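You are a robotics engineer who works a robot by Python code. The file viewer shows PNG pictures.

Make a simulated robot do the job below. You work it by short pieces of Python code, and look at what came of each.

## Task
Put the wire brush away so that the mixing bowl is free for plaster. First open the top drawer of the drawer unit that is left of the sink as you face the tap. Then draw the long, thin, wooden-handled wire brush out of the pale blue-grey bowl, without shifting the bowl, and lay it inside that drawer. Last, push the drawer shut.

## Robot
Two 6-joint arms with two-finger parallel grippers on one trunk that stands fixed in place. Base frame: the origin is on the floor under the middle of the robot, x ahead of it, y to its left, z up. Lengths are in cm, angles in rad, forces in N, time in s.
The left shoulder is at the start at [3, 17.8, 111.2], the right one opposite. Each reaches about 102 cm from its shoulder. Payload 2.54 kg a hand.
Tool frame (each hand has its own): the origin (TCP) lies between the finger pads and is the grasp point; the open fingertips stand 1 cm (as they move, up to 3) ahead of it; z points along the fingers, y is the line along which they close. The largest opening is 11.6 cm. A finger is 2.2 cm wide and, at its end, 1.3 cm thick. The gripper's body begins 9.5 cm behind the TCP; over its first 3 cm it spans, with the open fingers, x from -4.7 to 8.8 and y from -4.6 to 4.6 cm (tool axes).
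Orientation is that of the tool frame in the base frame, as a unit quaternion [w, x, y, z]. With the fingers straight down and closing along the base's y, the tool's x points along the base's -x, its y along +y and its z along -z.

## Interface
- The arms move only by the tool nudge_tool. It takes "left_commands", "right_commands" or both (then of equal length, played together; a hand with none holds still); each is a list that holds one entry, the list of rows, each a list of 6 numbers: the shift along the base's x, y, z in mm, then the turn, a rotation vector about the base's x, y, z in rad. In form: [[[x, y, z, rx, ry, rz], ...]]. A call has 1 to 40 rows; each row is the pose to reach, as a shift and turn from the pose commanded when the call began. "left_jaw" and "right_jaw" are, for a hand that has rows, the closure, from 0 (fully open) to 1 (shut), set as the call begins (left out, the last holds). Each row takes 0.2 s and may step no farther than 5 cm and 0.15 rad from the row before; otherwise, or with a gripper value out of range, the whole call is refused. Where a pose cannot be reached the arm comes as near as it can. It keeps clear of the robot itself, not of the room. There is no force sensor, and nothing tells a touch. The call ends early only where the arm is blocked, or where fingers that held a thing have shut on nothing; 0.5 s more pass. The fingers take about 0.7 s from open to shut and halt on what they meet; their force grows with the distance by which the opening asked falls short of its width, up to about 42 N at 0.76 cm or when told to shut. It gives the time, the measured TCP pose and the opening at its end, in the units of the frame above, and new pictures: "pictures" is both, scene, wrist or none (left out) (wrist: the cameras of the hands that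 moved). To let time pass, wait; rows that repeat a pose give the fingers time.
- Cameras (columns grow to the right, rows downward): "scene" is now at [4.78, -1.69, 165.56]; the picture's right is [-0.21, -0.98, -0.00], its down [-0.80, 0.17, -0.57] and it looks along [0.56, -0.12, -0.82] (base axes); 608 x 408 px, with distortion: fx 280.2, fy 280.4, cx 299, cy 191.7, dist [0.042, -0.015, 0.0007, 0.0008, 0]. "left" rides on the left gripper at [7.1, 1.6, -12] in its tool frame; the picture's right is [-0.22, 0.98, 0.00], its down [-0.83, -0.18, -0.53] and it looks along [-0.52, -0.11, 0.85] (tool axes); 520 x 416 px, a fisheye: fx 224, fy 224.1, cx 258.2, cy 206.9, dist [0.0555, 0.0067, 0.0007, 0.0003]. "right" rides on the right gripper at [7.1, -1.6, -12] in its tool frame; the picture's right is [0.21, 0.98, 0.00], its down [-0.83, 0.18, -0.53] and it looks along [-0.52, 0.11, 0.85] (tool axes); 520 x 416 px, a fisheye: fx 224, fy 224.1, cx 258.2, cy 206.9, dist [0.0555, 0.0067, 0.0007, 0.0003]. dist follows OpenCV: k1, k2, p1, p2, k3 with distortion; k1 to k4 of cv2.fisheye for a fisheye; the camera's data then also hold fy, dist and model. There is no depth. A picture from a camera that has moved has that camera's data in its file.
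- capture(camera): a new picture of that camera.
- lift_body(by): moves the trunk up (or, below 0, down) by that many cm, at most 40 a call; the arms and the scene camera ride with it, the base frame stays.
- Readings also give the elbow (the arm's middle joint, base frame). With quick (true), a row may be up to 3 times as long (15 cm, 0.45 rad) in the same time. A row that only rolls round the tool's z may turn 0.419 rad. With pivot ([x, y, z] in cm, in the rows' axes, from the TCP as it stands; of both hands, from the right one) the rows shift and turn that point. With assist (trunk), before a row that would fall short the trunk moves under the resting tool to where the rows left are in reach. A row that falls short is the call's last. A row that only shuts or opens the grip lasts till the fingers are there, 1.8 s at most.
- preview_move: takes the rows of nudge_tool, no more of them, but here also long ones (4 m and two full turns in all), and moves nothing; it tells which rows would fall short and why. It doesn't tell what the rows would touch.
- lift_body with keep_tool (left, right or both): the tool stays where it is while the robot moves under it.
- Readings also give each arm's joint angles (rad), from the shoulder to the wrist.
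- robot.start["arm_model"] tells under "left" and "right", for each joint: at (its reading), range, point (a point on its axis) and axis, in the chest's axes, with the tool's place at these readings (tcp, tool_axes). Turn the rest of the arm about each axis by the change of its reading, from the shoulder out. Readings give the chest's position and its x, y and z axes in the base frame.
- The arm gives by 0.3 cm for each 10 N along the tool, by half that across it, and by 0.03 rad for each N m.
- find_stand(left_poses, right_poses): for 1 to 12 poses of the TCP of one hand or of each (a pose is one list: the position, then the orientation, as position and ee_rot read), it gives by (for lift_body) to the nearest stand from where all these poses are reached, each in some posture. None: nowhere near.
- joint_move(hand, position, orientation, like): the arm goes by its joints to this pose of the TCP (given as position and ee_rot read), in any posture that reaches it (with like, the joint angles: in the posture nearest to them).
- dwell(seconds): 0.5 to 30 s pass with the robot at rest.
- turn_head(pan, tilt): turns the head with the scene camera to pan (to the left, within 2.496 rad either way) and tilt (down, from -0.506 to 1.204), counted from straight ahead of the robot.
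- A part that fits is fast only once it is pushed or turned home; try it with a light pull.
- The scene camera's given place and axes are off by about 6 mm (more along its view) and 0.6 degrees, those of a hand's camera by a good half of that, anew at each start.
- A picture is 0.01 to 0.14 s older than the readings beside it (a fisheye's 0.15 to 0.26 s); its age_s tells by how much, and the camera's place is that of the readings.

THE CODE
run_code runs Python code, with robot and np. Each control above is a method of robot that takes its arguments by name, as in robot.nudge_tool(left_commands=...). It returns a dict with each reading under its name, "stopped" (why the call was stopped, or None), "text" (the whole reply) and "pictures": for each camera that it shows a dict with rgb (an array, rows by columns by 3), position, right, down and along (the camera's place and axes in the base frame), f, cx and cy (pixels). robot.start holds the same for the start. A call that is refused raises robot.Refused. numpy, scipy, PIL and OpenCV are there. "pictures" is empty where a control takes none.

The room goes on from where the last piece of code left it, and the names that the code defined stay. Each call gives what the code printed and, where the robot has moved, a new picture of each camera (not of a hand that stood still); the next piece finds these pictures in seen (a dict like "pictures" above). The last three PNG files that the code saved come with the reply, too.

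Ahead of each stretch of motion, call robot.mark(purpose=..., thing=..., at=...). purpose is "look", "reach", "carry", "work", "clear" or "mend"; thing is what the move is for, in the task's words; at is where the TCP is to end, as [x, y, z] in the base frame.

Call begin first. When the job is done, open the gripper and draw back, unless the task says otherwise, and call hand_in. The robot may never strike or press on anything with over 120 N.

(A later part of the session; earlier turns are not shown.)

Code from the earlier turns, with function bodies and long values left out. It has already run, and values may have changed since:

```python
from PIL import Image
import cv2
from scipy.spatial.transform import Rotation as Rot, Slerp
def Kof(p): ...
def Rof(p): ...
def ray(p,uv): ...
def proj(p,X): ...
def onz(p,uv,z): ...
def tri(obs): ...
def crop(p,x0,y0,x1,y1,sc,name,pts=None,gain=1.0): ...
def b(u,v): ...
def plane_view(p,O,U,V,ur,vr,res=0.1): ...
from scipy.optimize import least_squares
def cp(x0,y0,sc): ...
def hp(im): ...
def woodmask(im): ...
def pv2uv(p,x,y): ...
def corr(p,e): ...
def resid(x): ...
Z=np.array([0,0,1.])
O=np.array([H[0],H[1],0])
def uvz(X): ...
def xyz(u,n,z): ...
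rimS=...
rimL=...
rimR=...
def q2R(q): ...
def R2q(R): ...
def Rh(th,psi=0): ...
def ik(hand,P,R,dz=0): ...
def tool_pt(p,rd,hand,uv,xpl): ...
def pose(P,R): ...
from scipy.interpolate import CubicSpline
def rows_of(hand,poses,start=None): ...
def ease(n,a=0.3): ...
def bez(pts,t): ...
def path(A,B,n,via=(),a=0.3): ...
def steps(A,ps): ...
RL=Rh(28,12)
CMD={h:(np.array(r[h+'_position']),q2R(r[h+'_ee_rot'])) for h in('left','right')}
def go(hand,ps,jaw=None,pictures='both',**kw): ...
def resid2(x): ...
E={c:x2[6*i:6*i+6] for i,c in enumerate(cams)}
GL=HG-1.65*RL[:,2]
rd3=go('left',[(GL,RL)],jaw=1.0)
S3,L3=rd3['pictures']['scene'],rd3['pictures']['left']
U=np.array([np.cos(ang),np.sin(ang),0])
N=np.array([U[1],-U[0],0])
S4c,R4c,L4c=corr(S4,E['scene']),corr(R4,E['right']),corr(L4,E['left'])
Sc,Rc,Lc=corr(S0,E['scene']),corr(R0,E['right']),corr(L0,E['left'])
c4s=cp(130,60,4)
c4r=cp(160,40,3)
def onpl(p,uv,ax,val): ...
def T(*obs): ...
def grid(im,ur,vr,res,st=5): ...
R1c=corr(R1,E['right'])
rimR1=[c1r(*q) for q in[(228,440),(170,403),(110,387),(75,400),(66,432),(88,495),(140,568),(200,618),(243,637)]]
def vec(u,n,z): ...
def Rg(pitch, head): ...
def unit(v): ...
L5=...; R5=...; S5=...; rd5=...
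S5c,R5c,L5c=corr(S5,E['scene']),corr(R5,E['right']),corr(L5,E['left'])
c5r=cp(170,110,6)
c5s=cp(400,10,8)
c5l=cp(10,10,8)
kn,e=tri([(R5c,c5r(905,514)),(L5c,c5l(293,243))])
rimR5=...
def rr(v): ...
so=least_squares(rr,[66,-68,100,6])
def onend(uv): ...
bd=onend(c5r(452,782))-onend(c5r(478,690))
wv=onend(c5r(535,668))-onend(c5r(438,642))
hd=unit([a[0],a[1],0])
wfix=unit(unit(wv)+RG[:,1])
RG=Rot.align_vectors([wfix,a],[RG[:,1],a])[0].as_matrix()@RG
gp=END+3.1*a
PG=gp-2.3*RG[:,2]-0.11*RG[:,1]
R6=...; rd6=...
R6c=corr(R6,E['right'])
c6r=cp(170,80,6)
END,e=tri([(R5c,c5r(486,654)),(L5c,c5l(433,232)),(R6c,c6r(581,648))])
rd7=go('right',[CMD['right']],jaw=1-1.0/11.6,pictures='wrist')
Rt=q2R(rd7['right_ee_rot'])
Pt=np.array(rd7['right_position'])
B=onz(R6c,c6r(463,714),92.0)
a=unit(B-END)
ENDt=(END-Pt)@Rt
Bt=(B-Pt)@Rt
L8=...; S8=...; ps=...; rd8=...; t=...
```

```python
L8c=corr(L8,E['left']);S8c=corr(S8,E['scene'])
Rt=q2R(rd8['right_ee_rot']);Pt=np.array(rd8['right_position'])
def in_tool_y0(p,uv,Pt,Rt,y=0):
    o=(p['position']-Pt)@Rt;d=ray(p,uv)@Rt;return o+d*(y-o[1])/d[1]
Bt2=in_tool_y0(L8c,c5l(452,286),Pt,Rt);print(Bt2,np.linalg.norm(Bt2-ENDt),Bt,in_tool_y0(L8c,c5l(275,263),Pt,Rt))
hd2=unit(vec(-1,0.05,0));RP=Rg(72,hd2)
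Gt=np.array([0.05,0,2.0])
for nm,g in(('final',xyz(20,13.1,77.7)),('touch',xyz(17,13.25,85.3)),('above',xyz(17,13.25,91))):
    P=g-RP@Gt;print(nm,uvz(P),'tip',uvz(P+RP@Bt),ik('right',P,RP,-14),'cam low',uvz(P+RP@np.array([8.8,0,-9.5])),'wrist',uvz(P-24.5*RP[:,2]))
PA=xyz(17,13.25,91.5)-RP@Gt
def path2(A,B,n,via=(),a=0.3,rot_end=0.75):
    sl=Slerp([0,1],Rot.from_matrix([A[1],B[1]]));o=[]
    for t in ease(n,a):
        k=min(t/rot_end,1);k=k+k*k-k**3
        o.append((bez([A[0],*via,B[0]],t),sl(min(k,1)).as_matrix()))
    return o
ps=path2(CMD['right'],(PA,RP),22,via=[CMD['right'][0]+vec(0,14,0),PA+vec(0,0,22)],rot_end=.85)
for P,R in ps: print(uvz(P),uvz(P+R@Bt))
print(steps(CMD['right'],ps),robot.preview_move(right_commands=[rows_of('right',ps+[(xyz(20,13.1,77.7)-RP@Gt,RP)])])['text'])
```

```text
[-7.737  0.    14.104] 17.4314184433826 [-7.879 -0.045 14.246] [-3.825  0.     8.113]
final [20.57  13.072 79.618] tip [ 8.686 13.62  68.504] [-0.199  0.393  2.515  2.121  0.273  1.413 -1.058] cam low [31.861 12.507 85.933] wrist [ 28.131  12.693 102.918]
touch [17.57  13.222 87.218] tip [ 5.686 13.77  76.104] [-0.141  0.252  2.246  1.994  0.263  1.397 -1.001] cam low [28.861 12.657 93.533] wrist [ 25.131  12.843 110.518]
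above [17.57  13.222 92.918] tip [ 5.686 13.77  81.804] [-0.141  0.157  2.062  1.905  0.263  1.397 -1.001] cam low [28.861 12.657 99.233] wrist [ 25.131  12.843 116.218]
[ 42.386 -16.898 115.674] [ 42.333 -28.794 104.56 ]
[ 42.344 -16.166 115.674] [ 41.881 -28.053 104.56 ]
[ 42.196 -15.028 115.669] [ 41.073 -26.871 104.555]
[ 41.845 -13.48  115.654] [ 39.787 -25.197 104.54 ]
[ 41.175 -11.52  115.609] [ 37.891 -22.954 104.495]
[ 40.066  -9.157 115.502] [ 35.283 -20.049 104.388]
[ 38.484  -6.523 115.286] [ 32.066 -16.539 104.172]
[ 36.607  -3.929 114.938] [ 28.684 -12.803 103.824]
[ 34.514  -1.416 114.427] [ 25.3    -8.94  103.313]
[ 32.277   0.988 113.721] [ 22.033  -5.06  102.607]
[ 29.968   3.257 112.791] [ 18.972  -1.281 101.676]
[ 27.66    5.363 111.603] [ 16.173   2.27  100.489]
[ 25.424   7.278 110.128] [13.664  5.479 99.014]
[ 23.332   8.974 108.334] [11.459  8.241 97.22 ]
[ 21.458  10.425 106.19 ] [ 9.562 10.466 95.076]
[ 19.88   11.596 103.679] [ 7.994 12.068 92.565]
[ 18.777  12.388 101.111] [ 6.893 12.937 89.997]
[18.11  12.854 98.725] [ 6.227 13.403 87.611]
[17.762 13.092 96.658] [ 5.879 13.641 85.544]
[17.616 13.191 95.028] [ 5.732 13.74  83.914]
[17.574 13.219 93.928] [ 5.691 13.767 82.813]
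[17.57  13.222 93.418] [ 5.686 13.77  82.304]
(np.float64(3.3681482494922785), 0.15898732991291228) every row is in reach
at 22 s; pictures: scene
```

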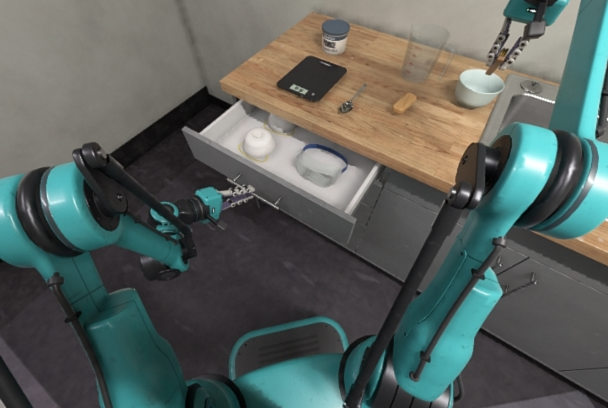

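```python
Bt=Bt2
ps=path2(CMD['right'],(PA,RP),22,via=[CMD['right'][0]+vec(0,14,0),PA+vec(0,0,22)],rot_end=.95);print(steps(CMD['right'],ps))
robot.mark(purpose='carry',thing='wire brush',at=[float(v) for v in xyz(20.5,13.1,79.6)])
rd9=go('right',ps);print(rd9['left_position'],rd9['left_grip_width'])
S9,R9=rd9['pictures']['scene'],rd9['pictures']['right'];L9=robot.capture(camera='left')['pictures']['left']
crop(R9,20,0,500,350,3,'a.png',gain=1.1);crop(S9,230,70,430,260,6,'b.png');crop(L9,0,0,260,200,4,'c.png',gain=1.4)
```

```text
(np.float64(3.3681482494922785), 0.1420060510203333)
stopped None t 27.5 pos [51.99, -18.47, 93.2] uvz [17.579 13.131 93.2  ] err [ 0.057 -0.07  -0.218] rot err [-0.     0.    -0.006] w 1.57 q [0.14, 0.15, 0.0, 2.061, 0.262, 1.393, -0.995] chest [0.25, 0.08, 97.11]
[55.41, 5.13, 80.48] 1.16
at 28 s; pictures: scene, right, a.png, b.png, c.png
```

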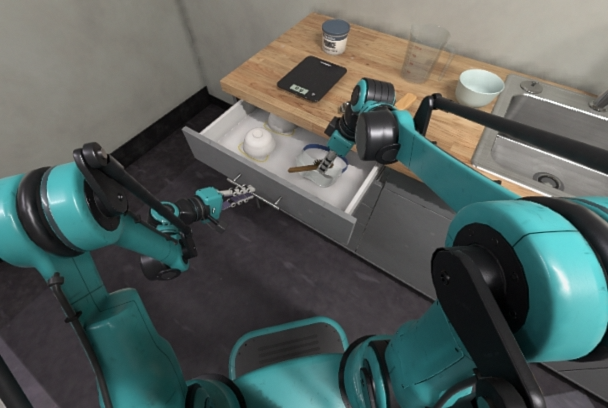

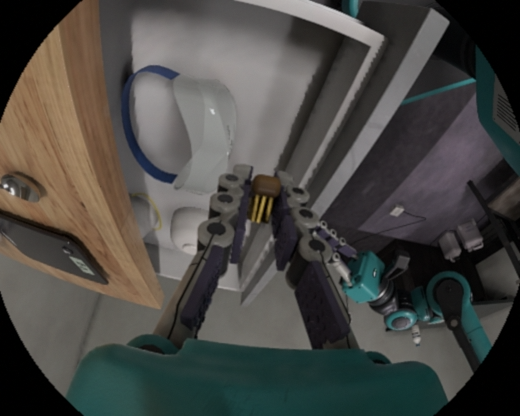

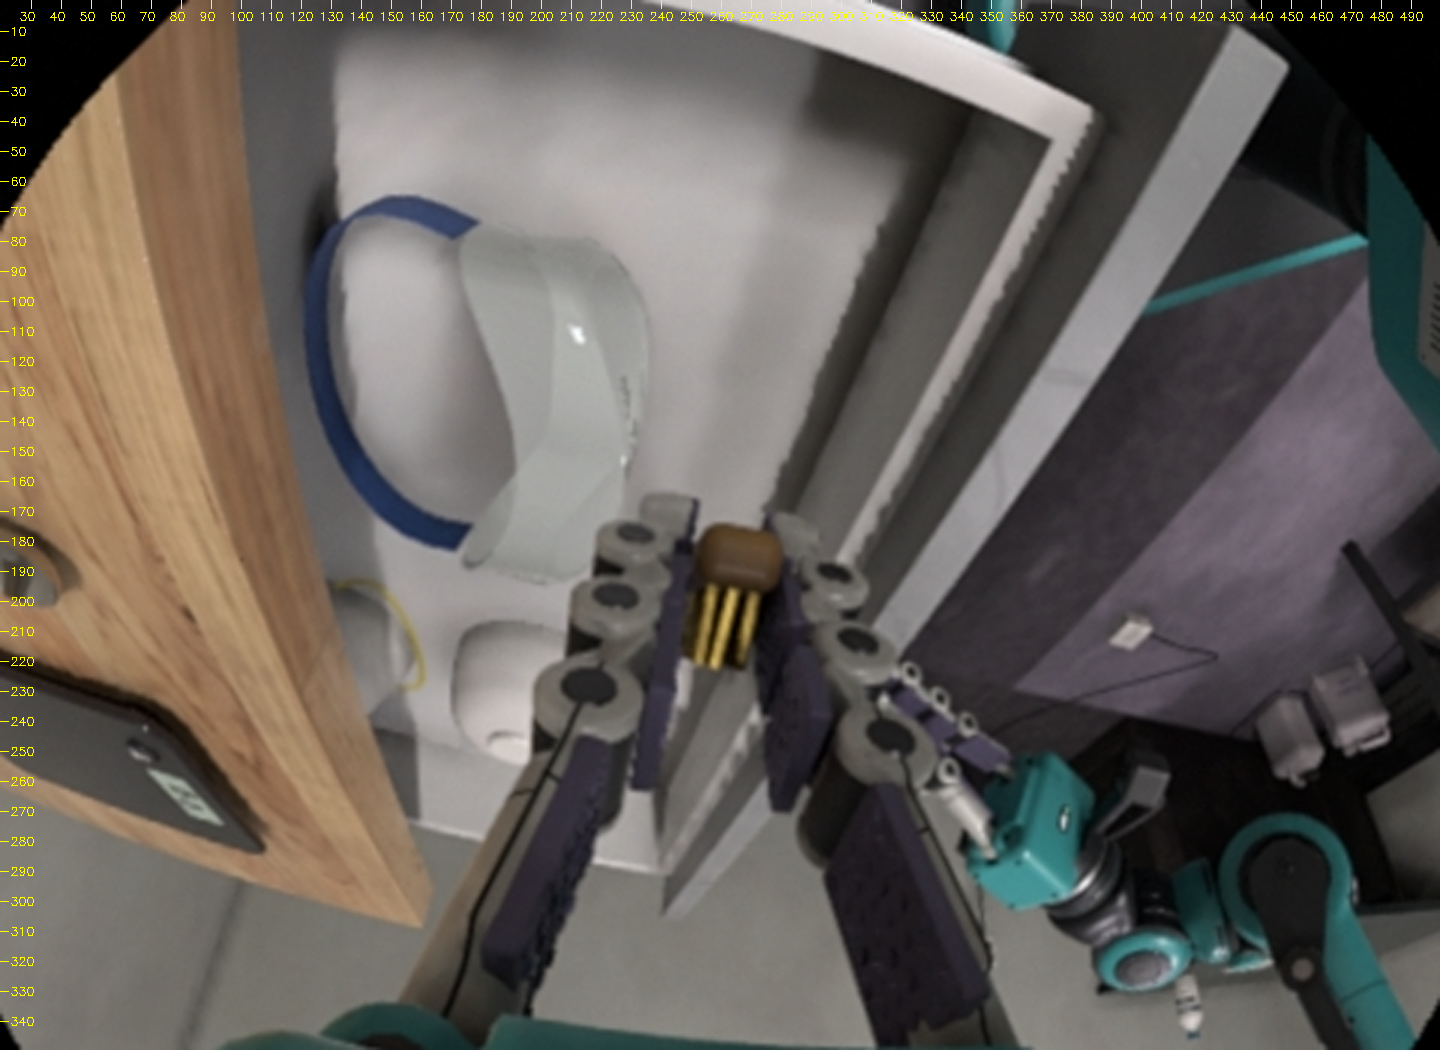

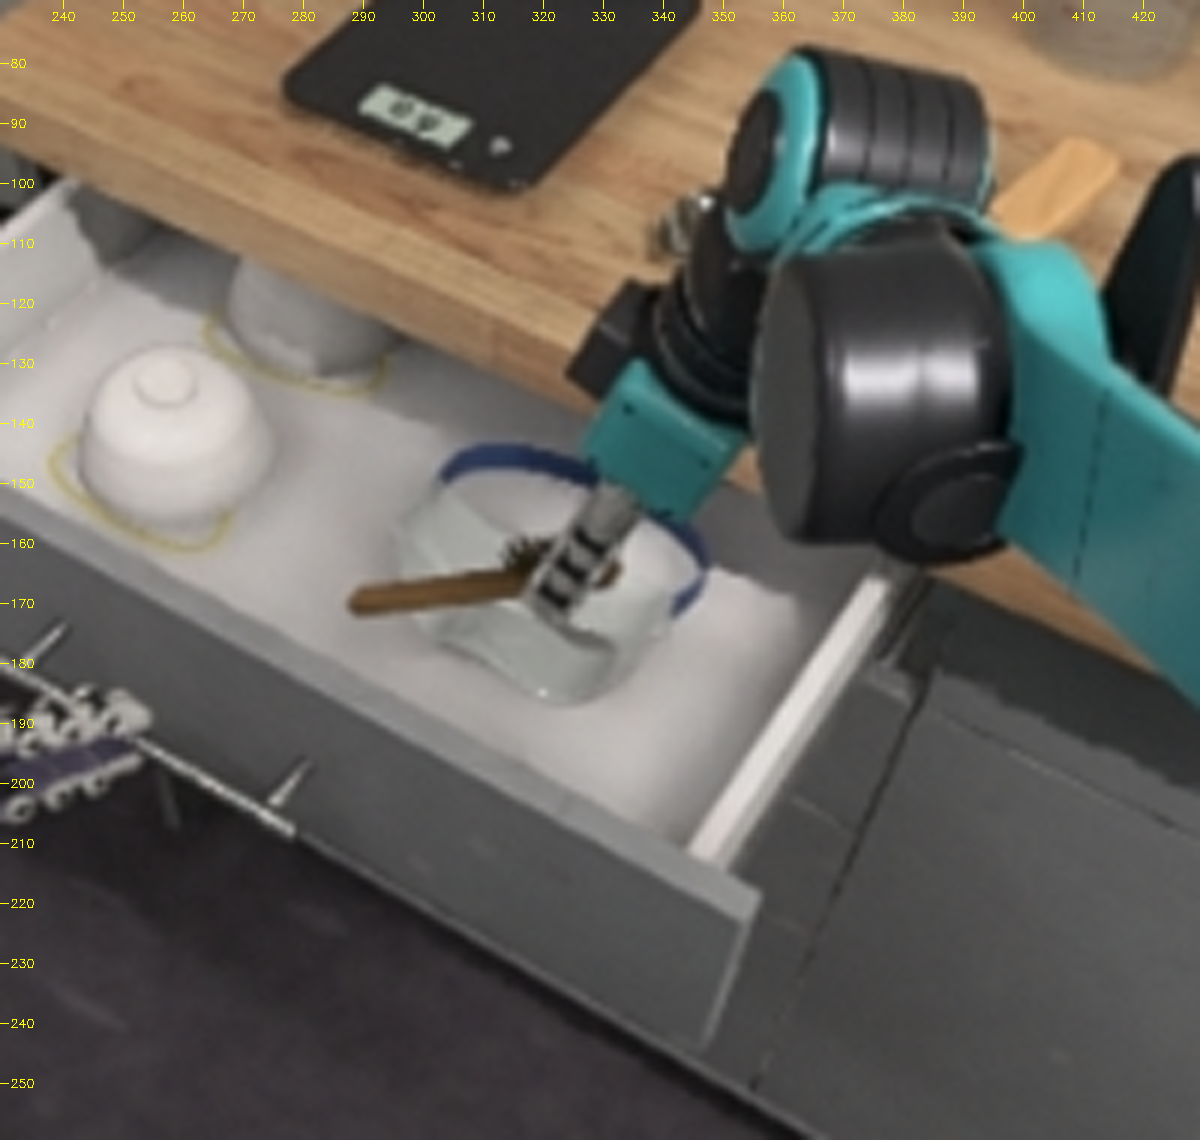

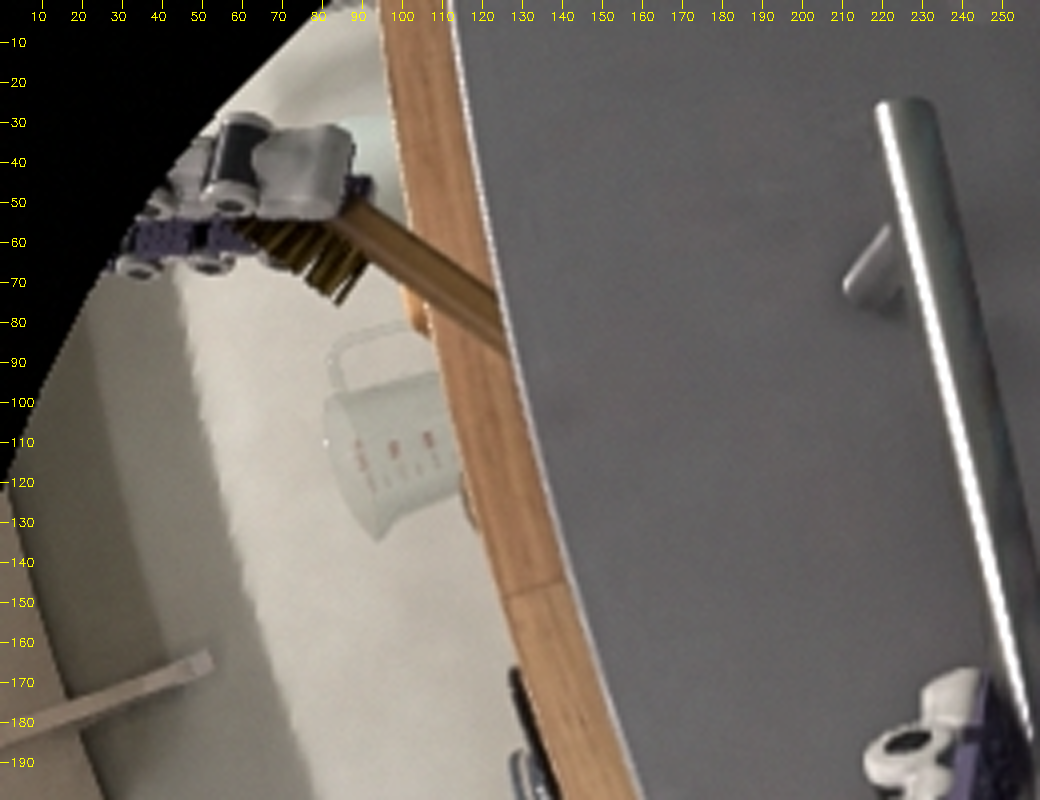

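```python
S9c,R9c,L9c=corr(S9,E['scene']),corr(R9,E['right']),corr(L9,E['left'])
c9r=cp(20,0,3);c9s=cp(230,70,6);c9l=cp(0,0,4)
Rt=q2R(rd9['right_ee_rot']);Pt=np.array(rd9['right_position'])
print('cam',uvz(R9c['position']),uvz(R4c['position']),uvz(S9c['position']))
print('inner top corner',T((R9c,c9r(1049,143)),(R4c,c4r(567,258))))
print('front top corner',T((R9c,c9r(1290,66)),(R4c,c4r(637,154)),(S4c,c4s(897,652))))
print('strap R',T((S4c,c4s(850,447)),(R4c,c4r(418,443)),(R9c,c9r(466,231))))
print('strap L',T((S4c,c4s(694,358)),(R4c,c4r(500,585)),(R9c,c9r(464,538))))
for zz in(74.5,75,75.5,76,76.5,77):
    print(zz,'junction',uvz(onz(R9c,c9r(940,183),zz))[:2],uvz(onz(R9c,c9r(795,508),zz))[:2],'shadow',uvz(onz(R9c,c9r(822,360),zz))[:2],uvz(onz(R4c,c4r(610,425),zz))[:2],'counter shadow',uvz(onz(R9c,c9r(335,120),zz))[:2],uvz(onz(S9c,c9s(750,582),zz))[:2],'left wall',uvz(onz(S4c,c4s(414,272),zz))[:1],uvz(onz(R9c,c9r(440,752),zz))[:1])
print('goggle front',[uvz(onz(R9c,c9r(648,340),zz)) for zz in(76,79,82)],[uvz(onz(R9c,c9r(600,243),zz)) for zz in(76,79,82)])
print('tip in tool',in_tool_y0(S9c,c9s(350,603),Pt,Rt),'L',in_tool_y0(L9c,c9l(500,325),Pt,Rt),in_tool_y0(L9c,c9l(370,225),Pt,Rt),'fingertip',in_tool_y0(L9c,c9l(372,177),Pt,Rt,-0.8),in_tool_y0(L9c,c9l(351,135),Pt,Rt,1.6))
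ur,vr=(-32,32),(-12,26)
Image.fromarray(np.vstack([grid(plane_view(p,O+76*Z,U,N,ur,vr,.065),ur,vr,.065) for p in(S4c,R9c)])).save('a.png')
```

```text
cam [ 27.935  10.848 102.135] [ 41.792   7.127 121.853] [ 38.322  58.524 150.917]
inner top corner (array([27.724, 16.792, 86.052]), [array([-7.4, -8.3]), array([4.3, 0.1])])
front top corner (array([31.636, 21.86 , 86.569]), [array([1.1, 3.1]), array([-0.9,  0.2]), array([0.4, 0.2])])
strap R (array([18.901,  2.737, 79.185]), [array([-0. , -0.5]), array([-0.5, -0.4]), array([1.4, 0.4])])
strap L (array([ 3.745,  2.603, 79.875]), [array([0.2, 1.1]), array([-0.4,  0.2]), array([-1.2,  2. ])])
74.5 junction [23.905 18.959] [ 6.184 18.832] shadow [14.841 17.211] [ 9.039 16.981] counter shadow [21.286 -5.206] [20.357 -4.997] left wall [-28.082] [-31.072]
75 junction [23.978 18.812] [ 6.577 18.687] shadow [15.078 17.096] [ 9.385 16.877] counter shadow [21.406 -4.915] [20.475 -4.581] left wall [-27.648] [-30.004]
75.5 junction [24.051 18.665] [ 6.971 18.543] shadow [15.315 16.981] [ 9.731 16.772] counter shadow [21.527 -4.625] [20.592 -4.166] left wall [-27.213] [-28.937]
76 junction [24.123 18.519] [ 7.364 18.398] shadow [15.552 16.866] [10.077 16.668] counter shadow [21.647 -4.334] [20.71 -3.75] left wall [-26.779] [-27.869]
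76.5 junction [24.196 18.372] [ 7.758 18.254] shadow [15.789 16.751] [10.423 16.564] counter shadow [21.767 -4.044] [20.827 -3.335] left wall [-26.344] [-26.802]
77 junction [24.269 18.225] [ 8.151 18.11 ] shadow [16.025 16.635] [10.769 16.46 ] counter shadow [21.887 -3.753] [20.945 -2.919] left wall [-25.91] [-25.734]
goggle front [array([14.4  ,  9.568, 76.   ]), array([15.954,  9.715, 79.   ]), array([17.507,  9.862, 82.   ])] [array([18.178,  6.915, 76.   ]), array([19.298,  7.366, 79.   ]), array([20.418,  7.818, 82.   ])]
tip in tool [-8.345  0.    15.013] L [-3.623  0.     7.553] [-0.711  0.     3.44 ] fingertip [ 1.194 -0.8    2.96 ] [1.211 1.6   2.969]
at 28 s; pictures: a.png
```

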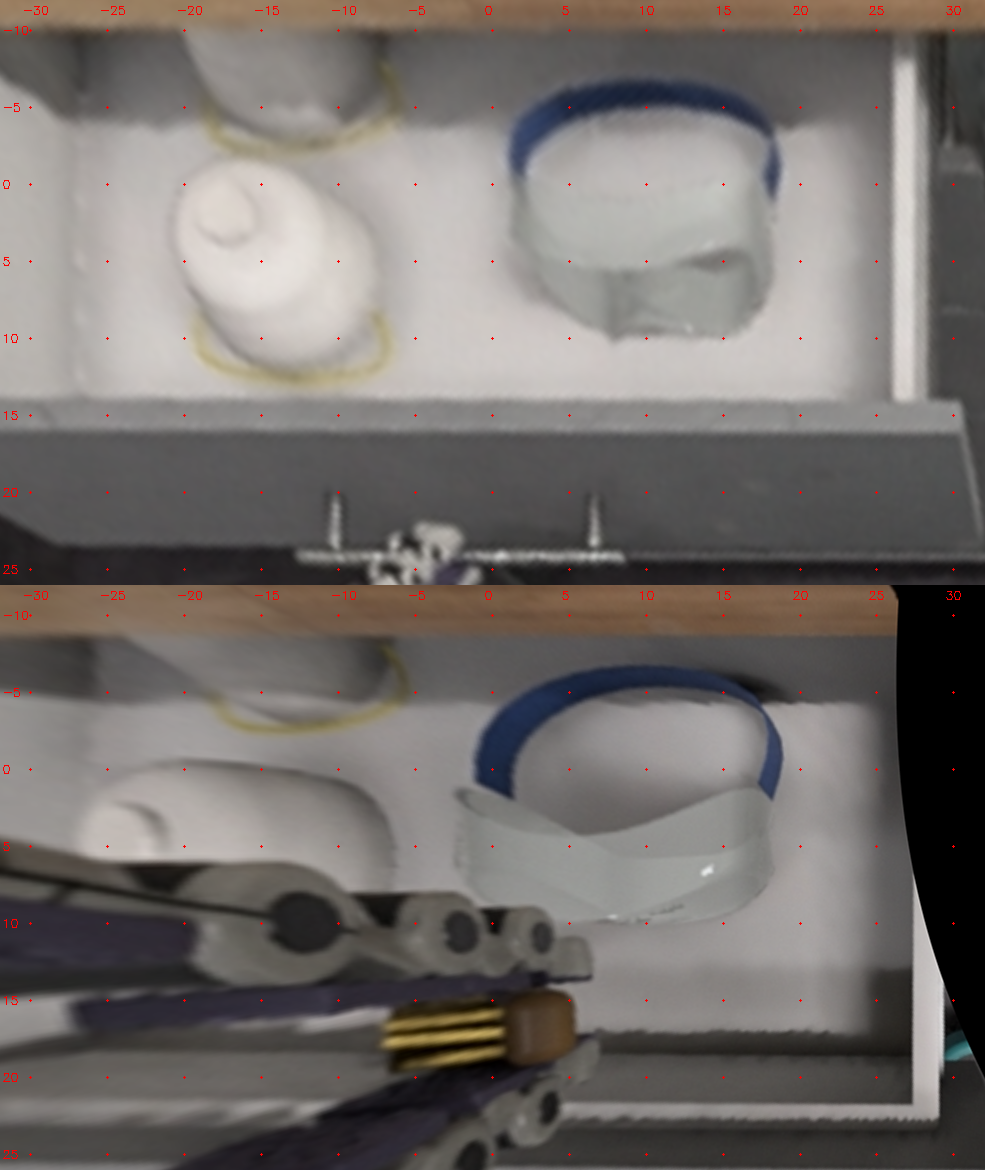

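```python
CMD['right']=(Pt.copy(),Rt.copy())
g0=uvz(Pt+Rt@Gt);print(g0)
zs=[77.9,79,81,83,85,86.7,88.8,g0[2]];us_=[21.5,21.3,20.65,19.6,18.15,17.0,16.8,g0[0]]
fu=CubicSpline(zs,us_)
ps=[]
for t in ease(16,0.3):
    zz=g0[2]+(77.9-g0[2])*t
    ps.append((xyz(float(fu(zz)),g0[1]+(13.5-g0[1])*min(1,t*2.5),zz)-RP@Gt,RP))
t=robot.preview_move(right_commands=[rows_of('right',ps)])['text'];print(t)
if 'every row' in t:
    robot.mark(purpose='carry',thing='wire brush',at=[float(v) for v in ps[-1][0]])
    rd10=go('right',ps);print(rd10['left_position'],rd10['left_grip_width'])
    S10,R10=rd10['pictures']['scene'],rd10['pictures']['right']
    crop(R10,20,0,500,350,3,'a.png',gain=1.1);crop(S10,230,70,430,260,6,'b.png')
```

```text
[17.01  13.156 91.282]
every row is in reach
stopped None t 31.0 pos [48.54, -21.24, 80.05] uvz [21.976 13.62  80.05 ] err [-0.039  0.171  0.232] rot err [-0.004  0.005  0.001] w 1.57 q [0.22, 0.358, 0.0, 2.525, 0.272, 1.417, -1.079] chest [0.25, 0.07, 97.11]
[55.43, 5.23, 80.49] 1.16
at 31 s; pictures: scene, right, a.png, b.png
```

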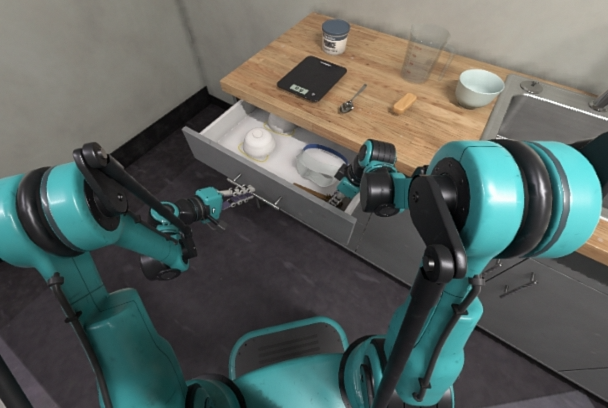

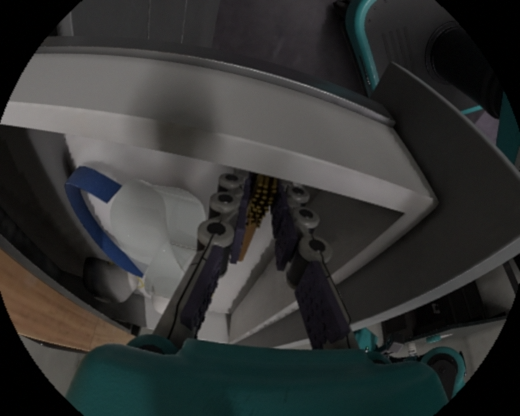

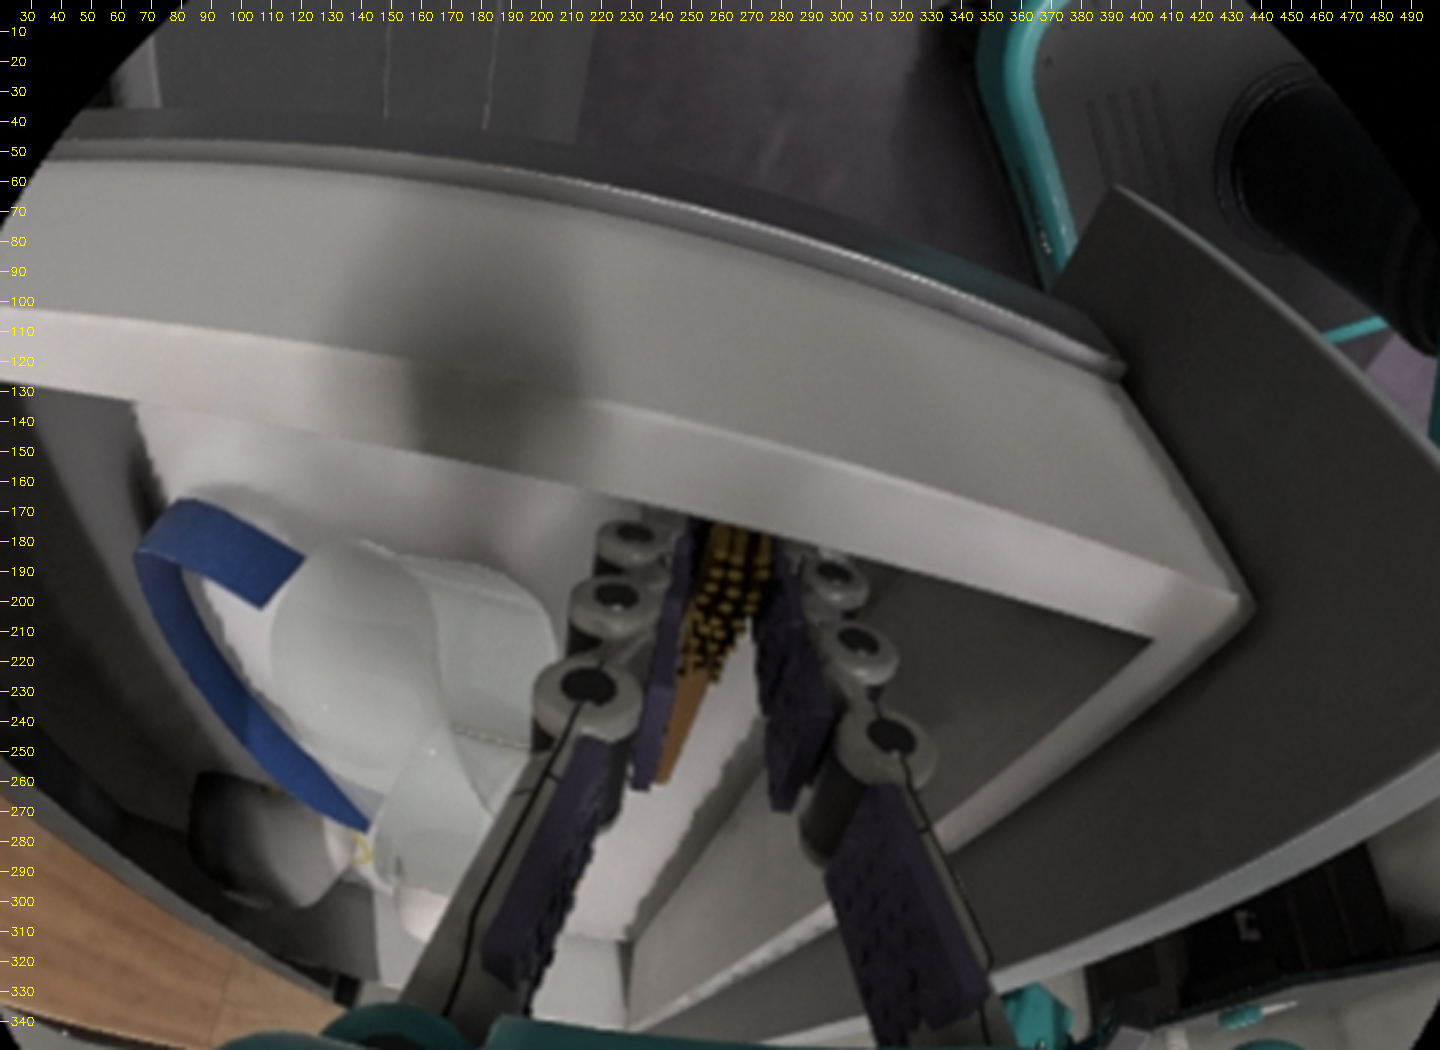

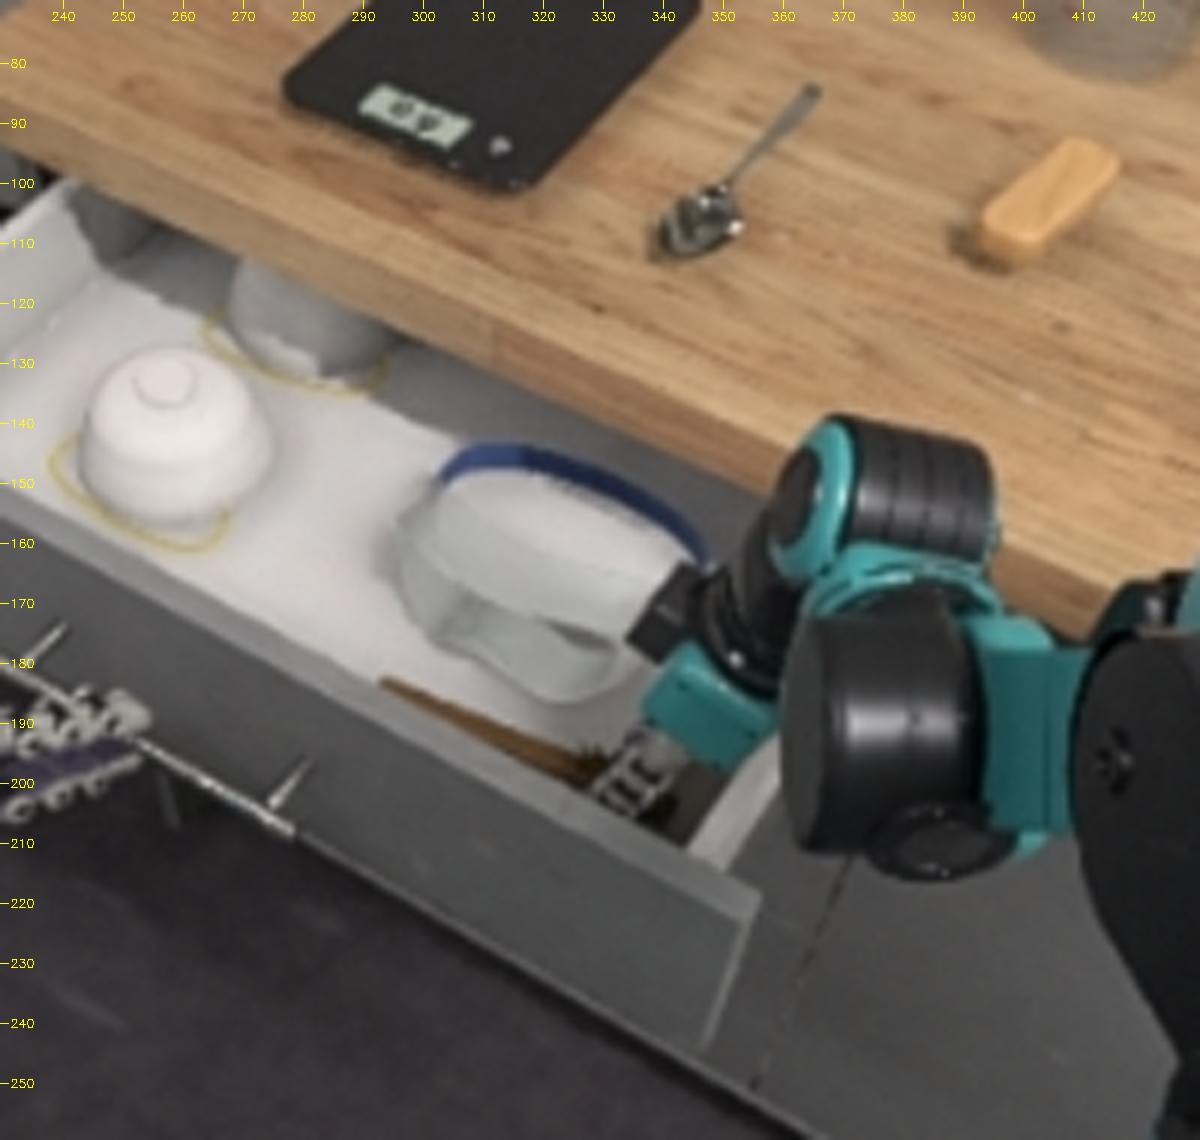

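```python
S10c,R10c=corr(S10,E['scene']),corr(R10,E['right'])
Rt=q2R(rd10['right_ee_rot']);Pt=np.array(rd10['right_position'])
print('cam',uvz(R10c['position']),'G',uvz(Pt+Rt@Gt),'finger low',uvz(Pt+Rt@np.array([1.1,0,3.0])))
print('inner top corner',T((R9c,c9r(1049,143)),(R10c,c9r(1156,640))))
print('strap R top',T((R9c,c9r(452,239)),(R10c,c9r(263,610))),T((R9c,c9r(480,222)),(R10c,c9r(305,558))))
for zz in(74.5,75,75.5,76,76.5):
    print(zz,'junction',uvz(onz(R9c,c9r(795,508),zz))[:2],uvz(onz(R10c,c9r(745,795),zz))[:2],'far corner',uvz(onz(R10c,c9r(630,942),zz))[:2],'counter shadow',uvz(onz(R9c,c9r(335,160),zz))[:2],uvz(onz(R10c,c9r(148,455),zz))[:2])
d=ray(R10c,c9r(664,783));G_=Pt+Rt@Gt
for Lh in(14.4,15,15.5):
    ts=np.linspace(20,40,2001);P=R10c['position']+ts[:,None]*d;i=np.argmin(abs(np.linalg.norm(P-G_,axis=1)-Lh));print(Lh,'tip top',uvz(P[i]),(P[i]-Pt)@Rt)
print('scene tip top',uvz(Pt+Rt@in_tool_y0(S10c,c9s(384,678),Pt,Rt,-0.6)))
ur,vr=(-32,32),(-12,26)
Image.fromarray(np.vstack([grid(plane_view(p,O+75.5*Z,U,N,ur,vr,.065),ur,vr,.065) for p in(R9c,R10c)])).save('a.png')
crop(R10,190,160,330,350,6,'b.png',gain=1.6)
```

```text
cam [32.333 11.18  89.106] G [21.418 13.65  78.129] finger low [22.115 13.617 76.858]
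inner top corner (array([27.356, 18.646, 83.351]), [array([ 0.2, -0. ]), array([-0.3,  0. ])])
strap R top (array([18.974,  2.489, 80.26 ]), [array([0.2, 0.1]), array([-0.2, -0.1])]) (array([19.056,  2.83 , 78.436]), [array([0.1, 0.1]), array([-0.1, -0. ])])
74.5 junction [ 6.184 18.832] [ 3.291 19.155] far corner [-31.337  18.349] counter shadow [19.558 -5.251] [17.704 -5.964]
75 junction [ 6.577 18.687] [ 4.285 18.882] far corner [-29.157  18.104] counter shadow [19.71 -4.96] [18.205 -5.377]
75.5 junction [ 6.971 18.543] [ 5.279 18.609] far corner [-26.978  17.858] counter shadow [19.862 -4.668] [18.705 -4.79 ]
76 junction [ 7.364 18.398] [ 6.273 18.336] far corner [-24.798  17.613] counter shadow [20.013 -4.377] [19.206 -4.203]
76.5 junction [ 7.758 18.254] [ 7.268 18.063] far corner [-22.618  17.368] counter shadow [20.165 -4.086] [19.707 -3.616]
14.4 tip top [ 7.142 14.588 76.533] [-13.098   0.21    7.861]
15 tip top [ 6.573 14.665 76.249] [-13.556   0.258   8.304]
15.5 tip top [ 6.102 14.728 76.014] [-13.936   0.297   8.672]
scene tip top [ 7.176 13.775 76.539]
at 31 s; pictures: a.png, b.png
```

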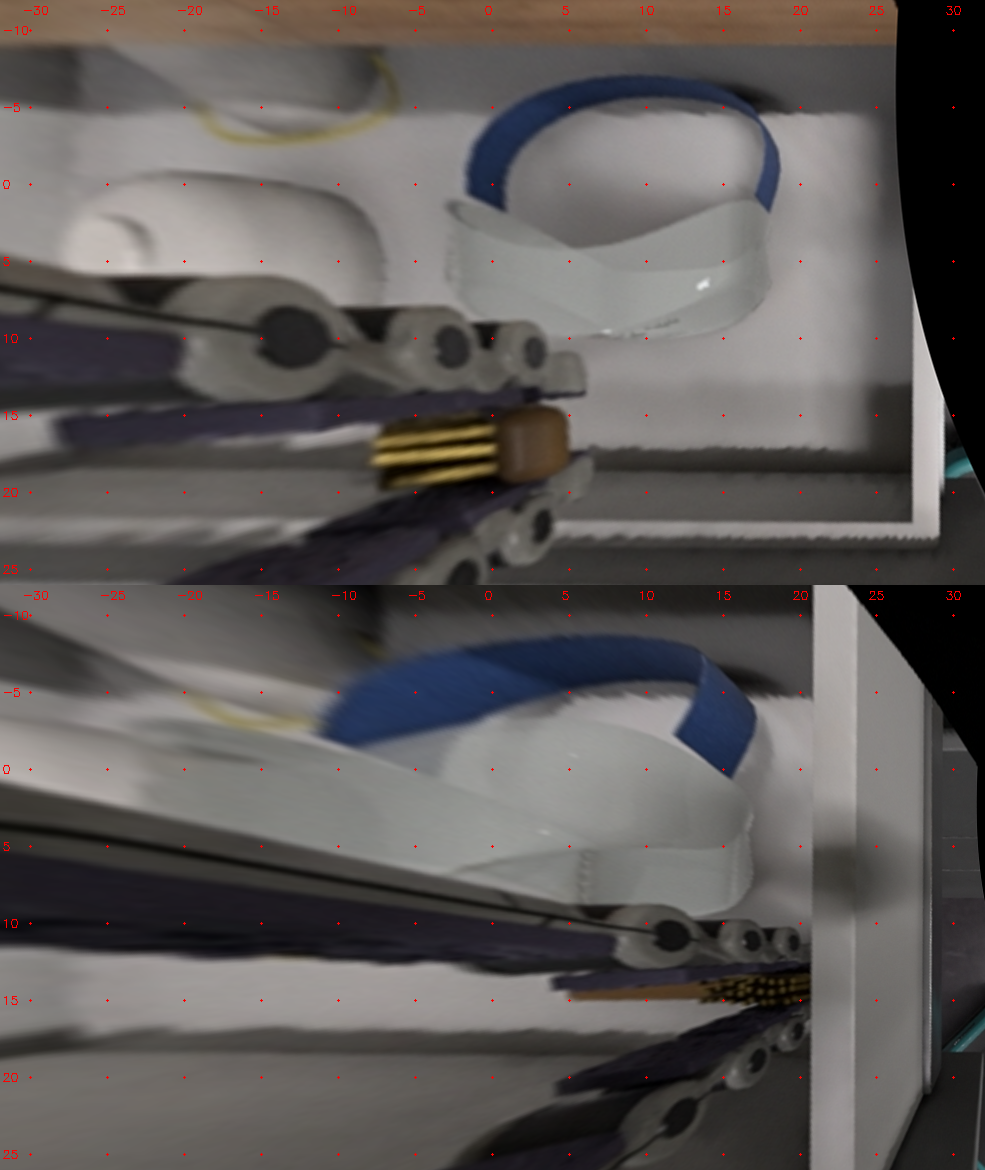

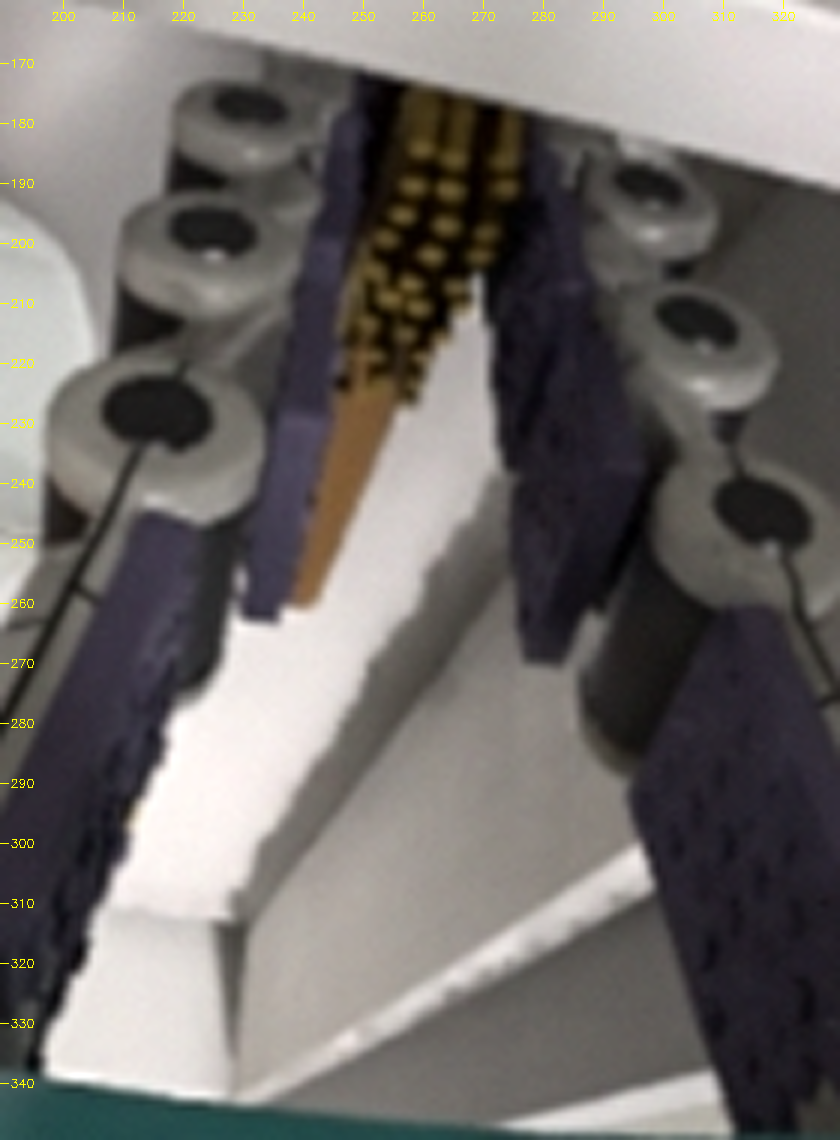

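```python
Pf=CMD['right'][0]-0.95*Z+0.1*U
robot.mark(purpose='carry',thing='wire brush',at=[float(v) for v in Pf])
r=go('right',path(CMD['right'],(Pf,RP),3),pictures=None)
Pc=xyz(32,13,105)
ps=[(Pf,RP)]*2+path(CMD['right'],(Pc,RP),12,via=[Pf+vec(1.5,0,18)])
t=robot.preview_move(right_commands=[rows_of('right',ps)])['text'];print(t,steps(CMD['right'],ps))
if 'every row' in t and r['stopped'] is None:
    robot.mark(purpose='clear',thing='wire brush',at=[float(v) for v in Pc])
    rd11=go('right',ps,jaw=1-3.0/11.6);print(rd11['left_position'],rd11['left_grip_width'])
    S11,R11=rd11['pictures']['scene'],rd11['pictures']['right']
    crop(R11,130,30,370,270,4,'a.png',gain=1.2);crop(S11,230,70,430,260,6,'b.png')
```

```text
stopped None t 32.0 pos [48.49, -21.41, 79.0] uvz [22.132 13.535 79.   ] err [-0.019  0.072  0.132] rot err [-0.003  0.003  0.001] w 1.57 q [0.223, 0.386, 0.0, 2.559, 0.274, 1.419, -1.084] chest [0.25, 0.07, 97.11]
every row is in reach (np.float64(3.6008096878171436), 4.013666248590366e-17)
stopped None t 35.6 pos [41.91, -28.71, 105.06] uvz [ 31.948  13.043 105.06 ] err [0.006 0.068 0.06 ] rot err [-0.001  0.004  0.002] w 3.05 q [0.454, -0.141, 0.0, 1.681, 0.3, 1.487, -1.306] chest [0.21, 0.07, 97.11]
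[55.43, 5.23, 80.49] 1.16
at 36 s; pictures: scene, right, a.png, b.png
```

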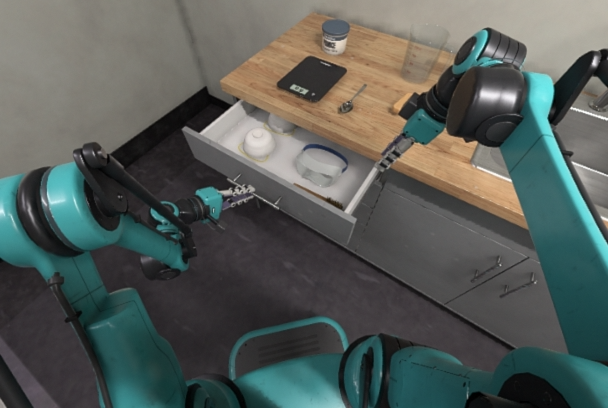

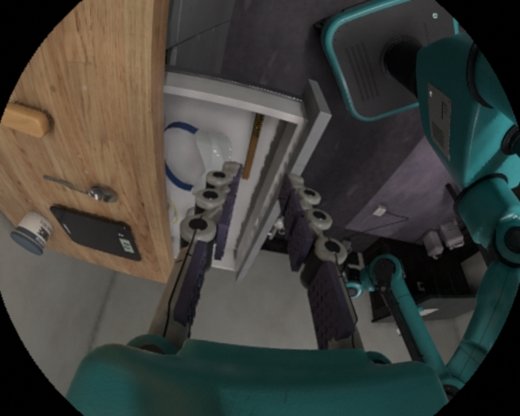

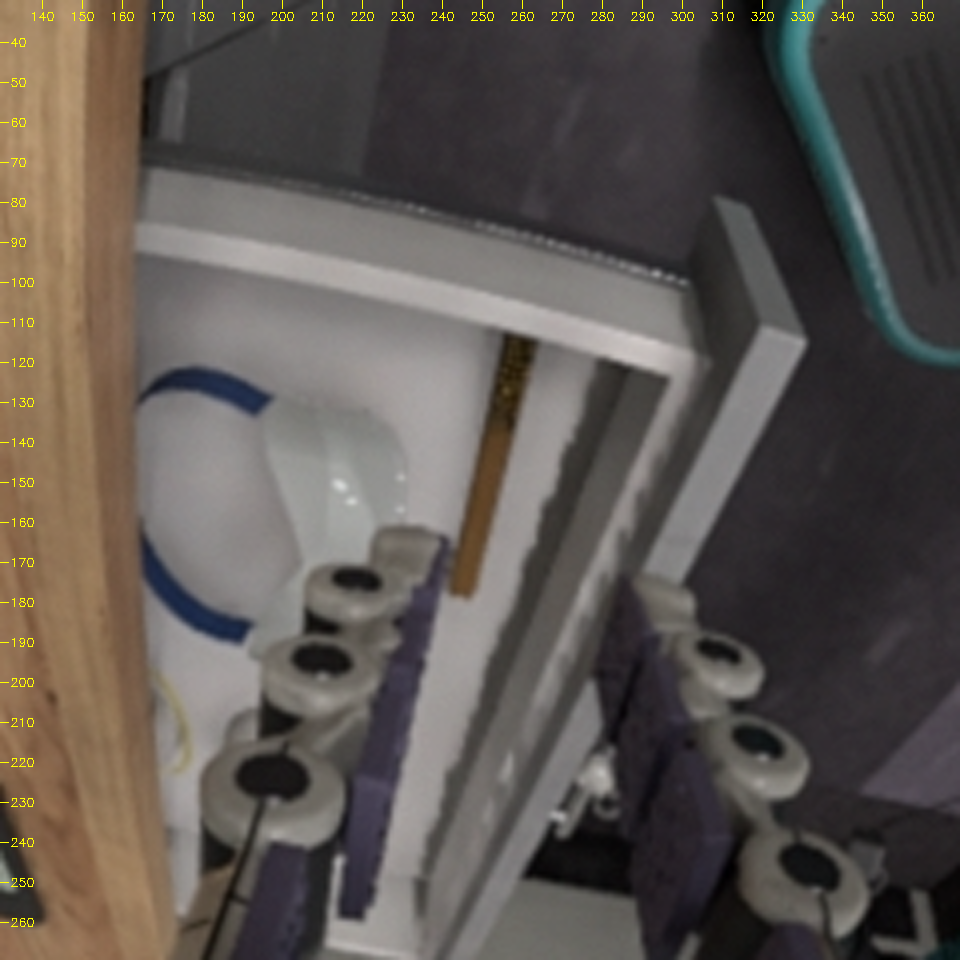

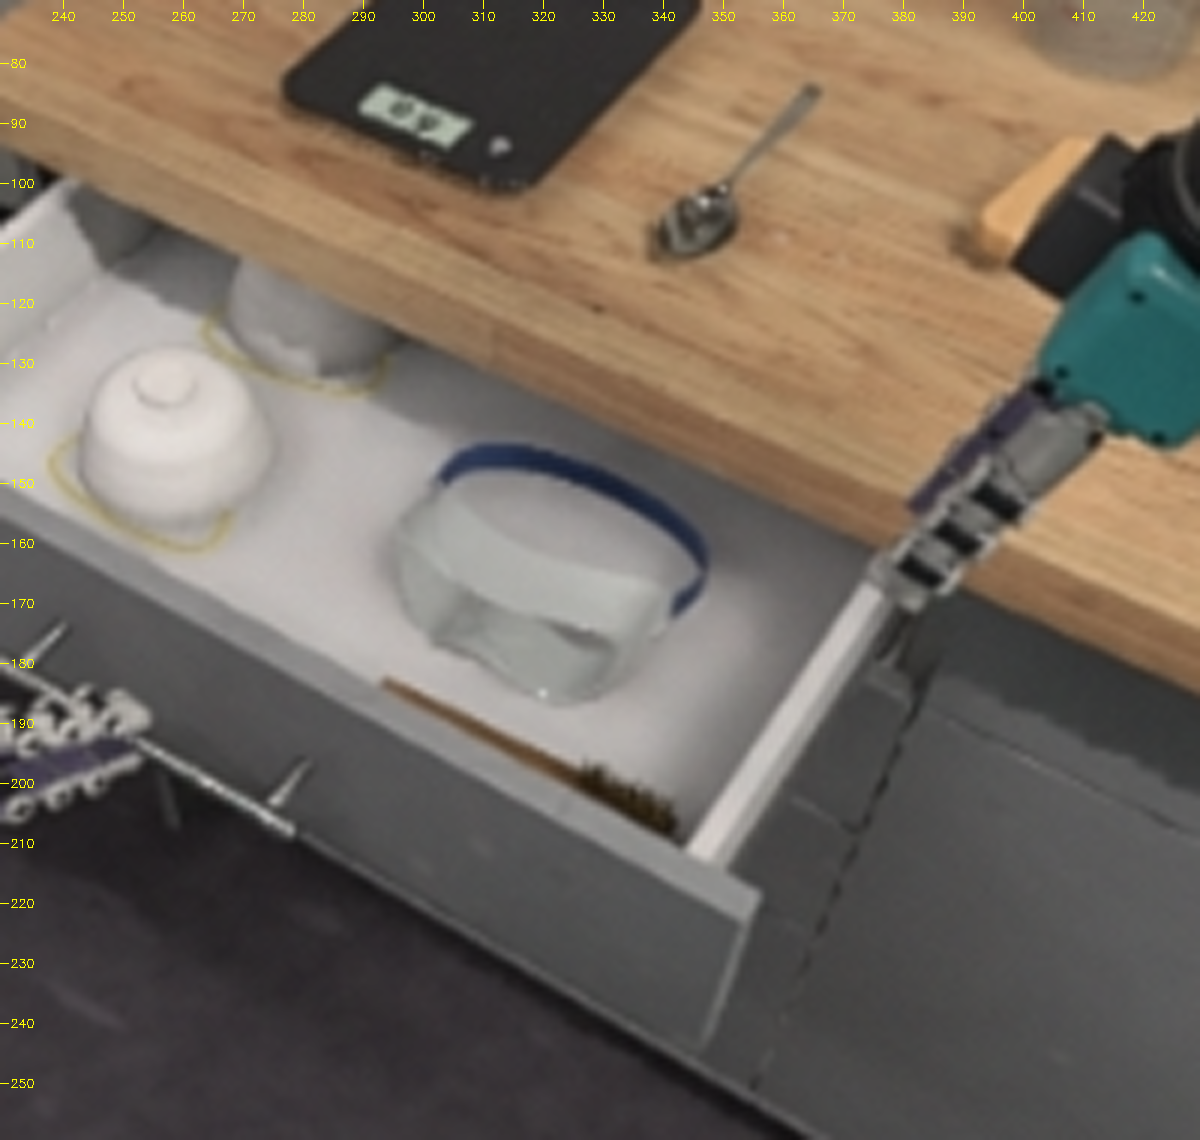

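```python
Pe=GL-0.2*N
robot.mark(purpose='work',thing='top drawer',at=[float(v) for v in Pe])
rd12=go('left',path(CMD['left'],(Pe,RL),17,a=0.4))
S12,L12=rd12['pictures']['scene'],rd12['pictures']['left']
print('at first grasp',uvz(rd3['left_position']))
Image.fromarray(cv2.resize(np.clip(np.hstack([L3['rgb'][:330,40:420],L12['rgb'][:330,40:420]])*1.5,0,255).astype(np.uint8),None,fx=2,fy=2,interpolation=cv2.INTER_CUBIC)).save('a.png')
```

```text
stopped None t 39.4 pos [73.86, -13.22, 80.51] uvz [-1.577  1.346 80.51 ] err [-0.237  0.154  0.023] rot err [ 0.     0.005 -0.003] w 1.16 q [-0.206, 0.979, 0.0, 2.431, 0.955, 0.92, 0.518] chest [0.24, 0.05, 97.11]
at first grasp [-1.428  1.282 80.57 ]
at 39 s; pictures: scene, left, a.png
```

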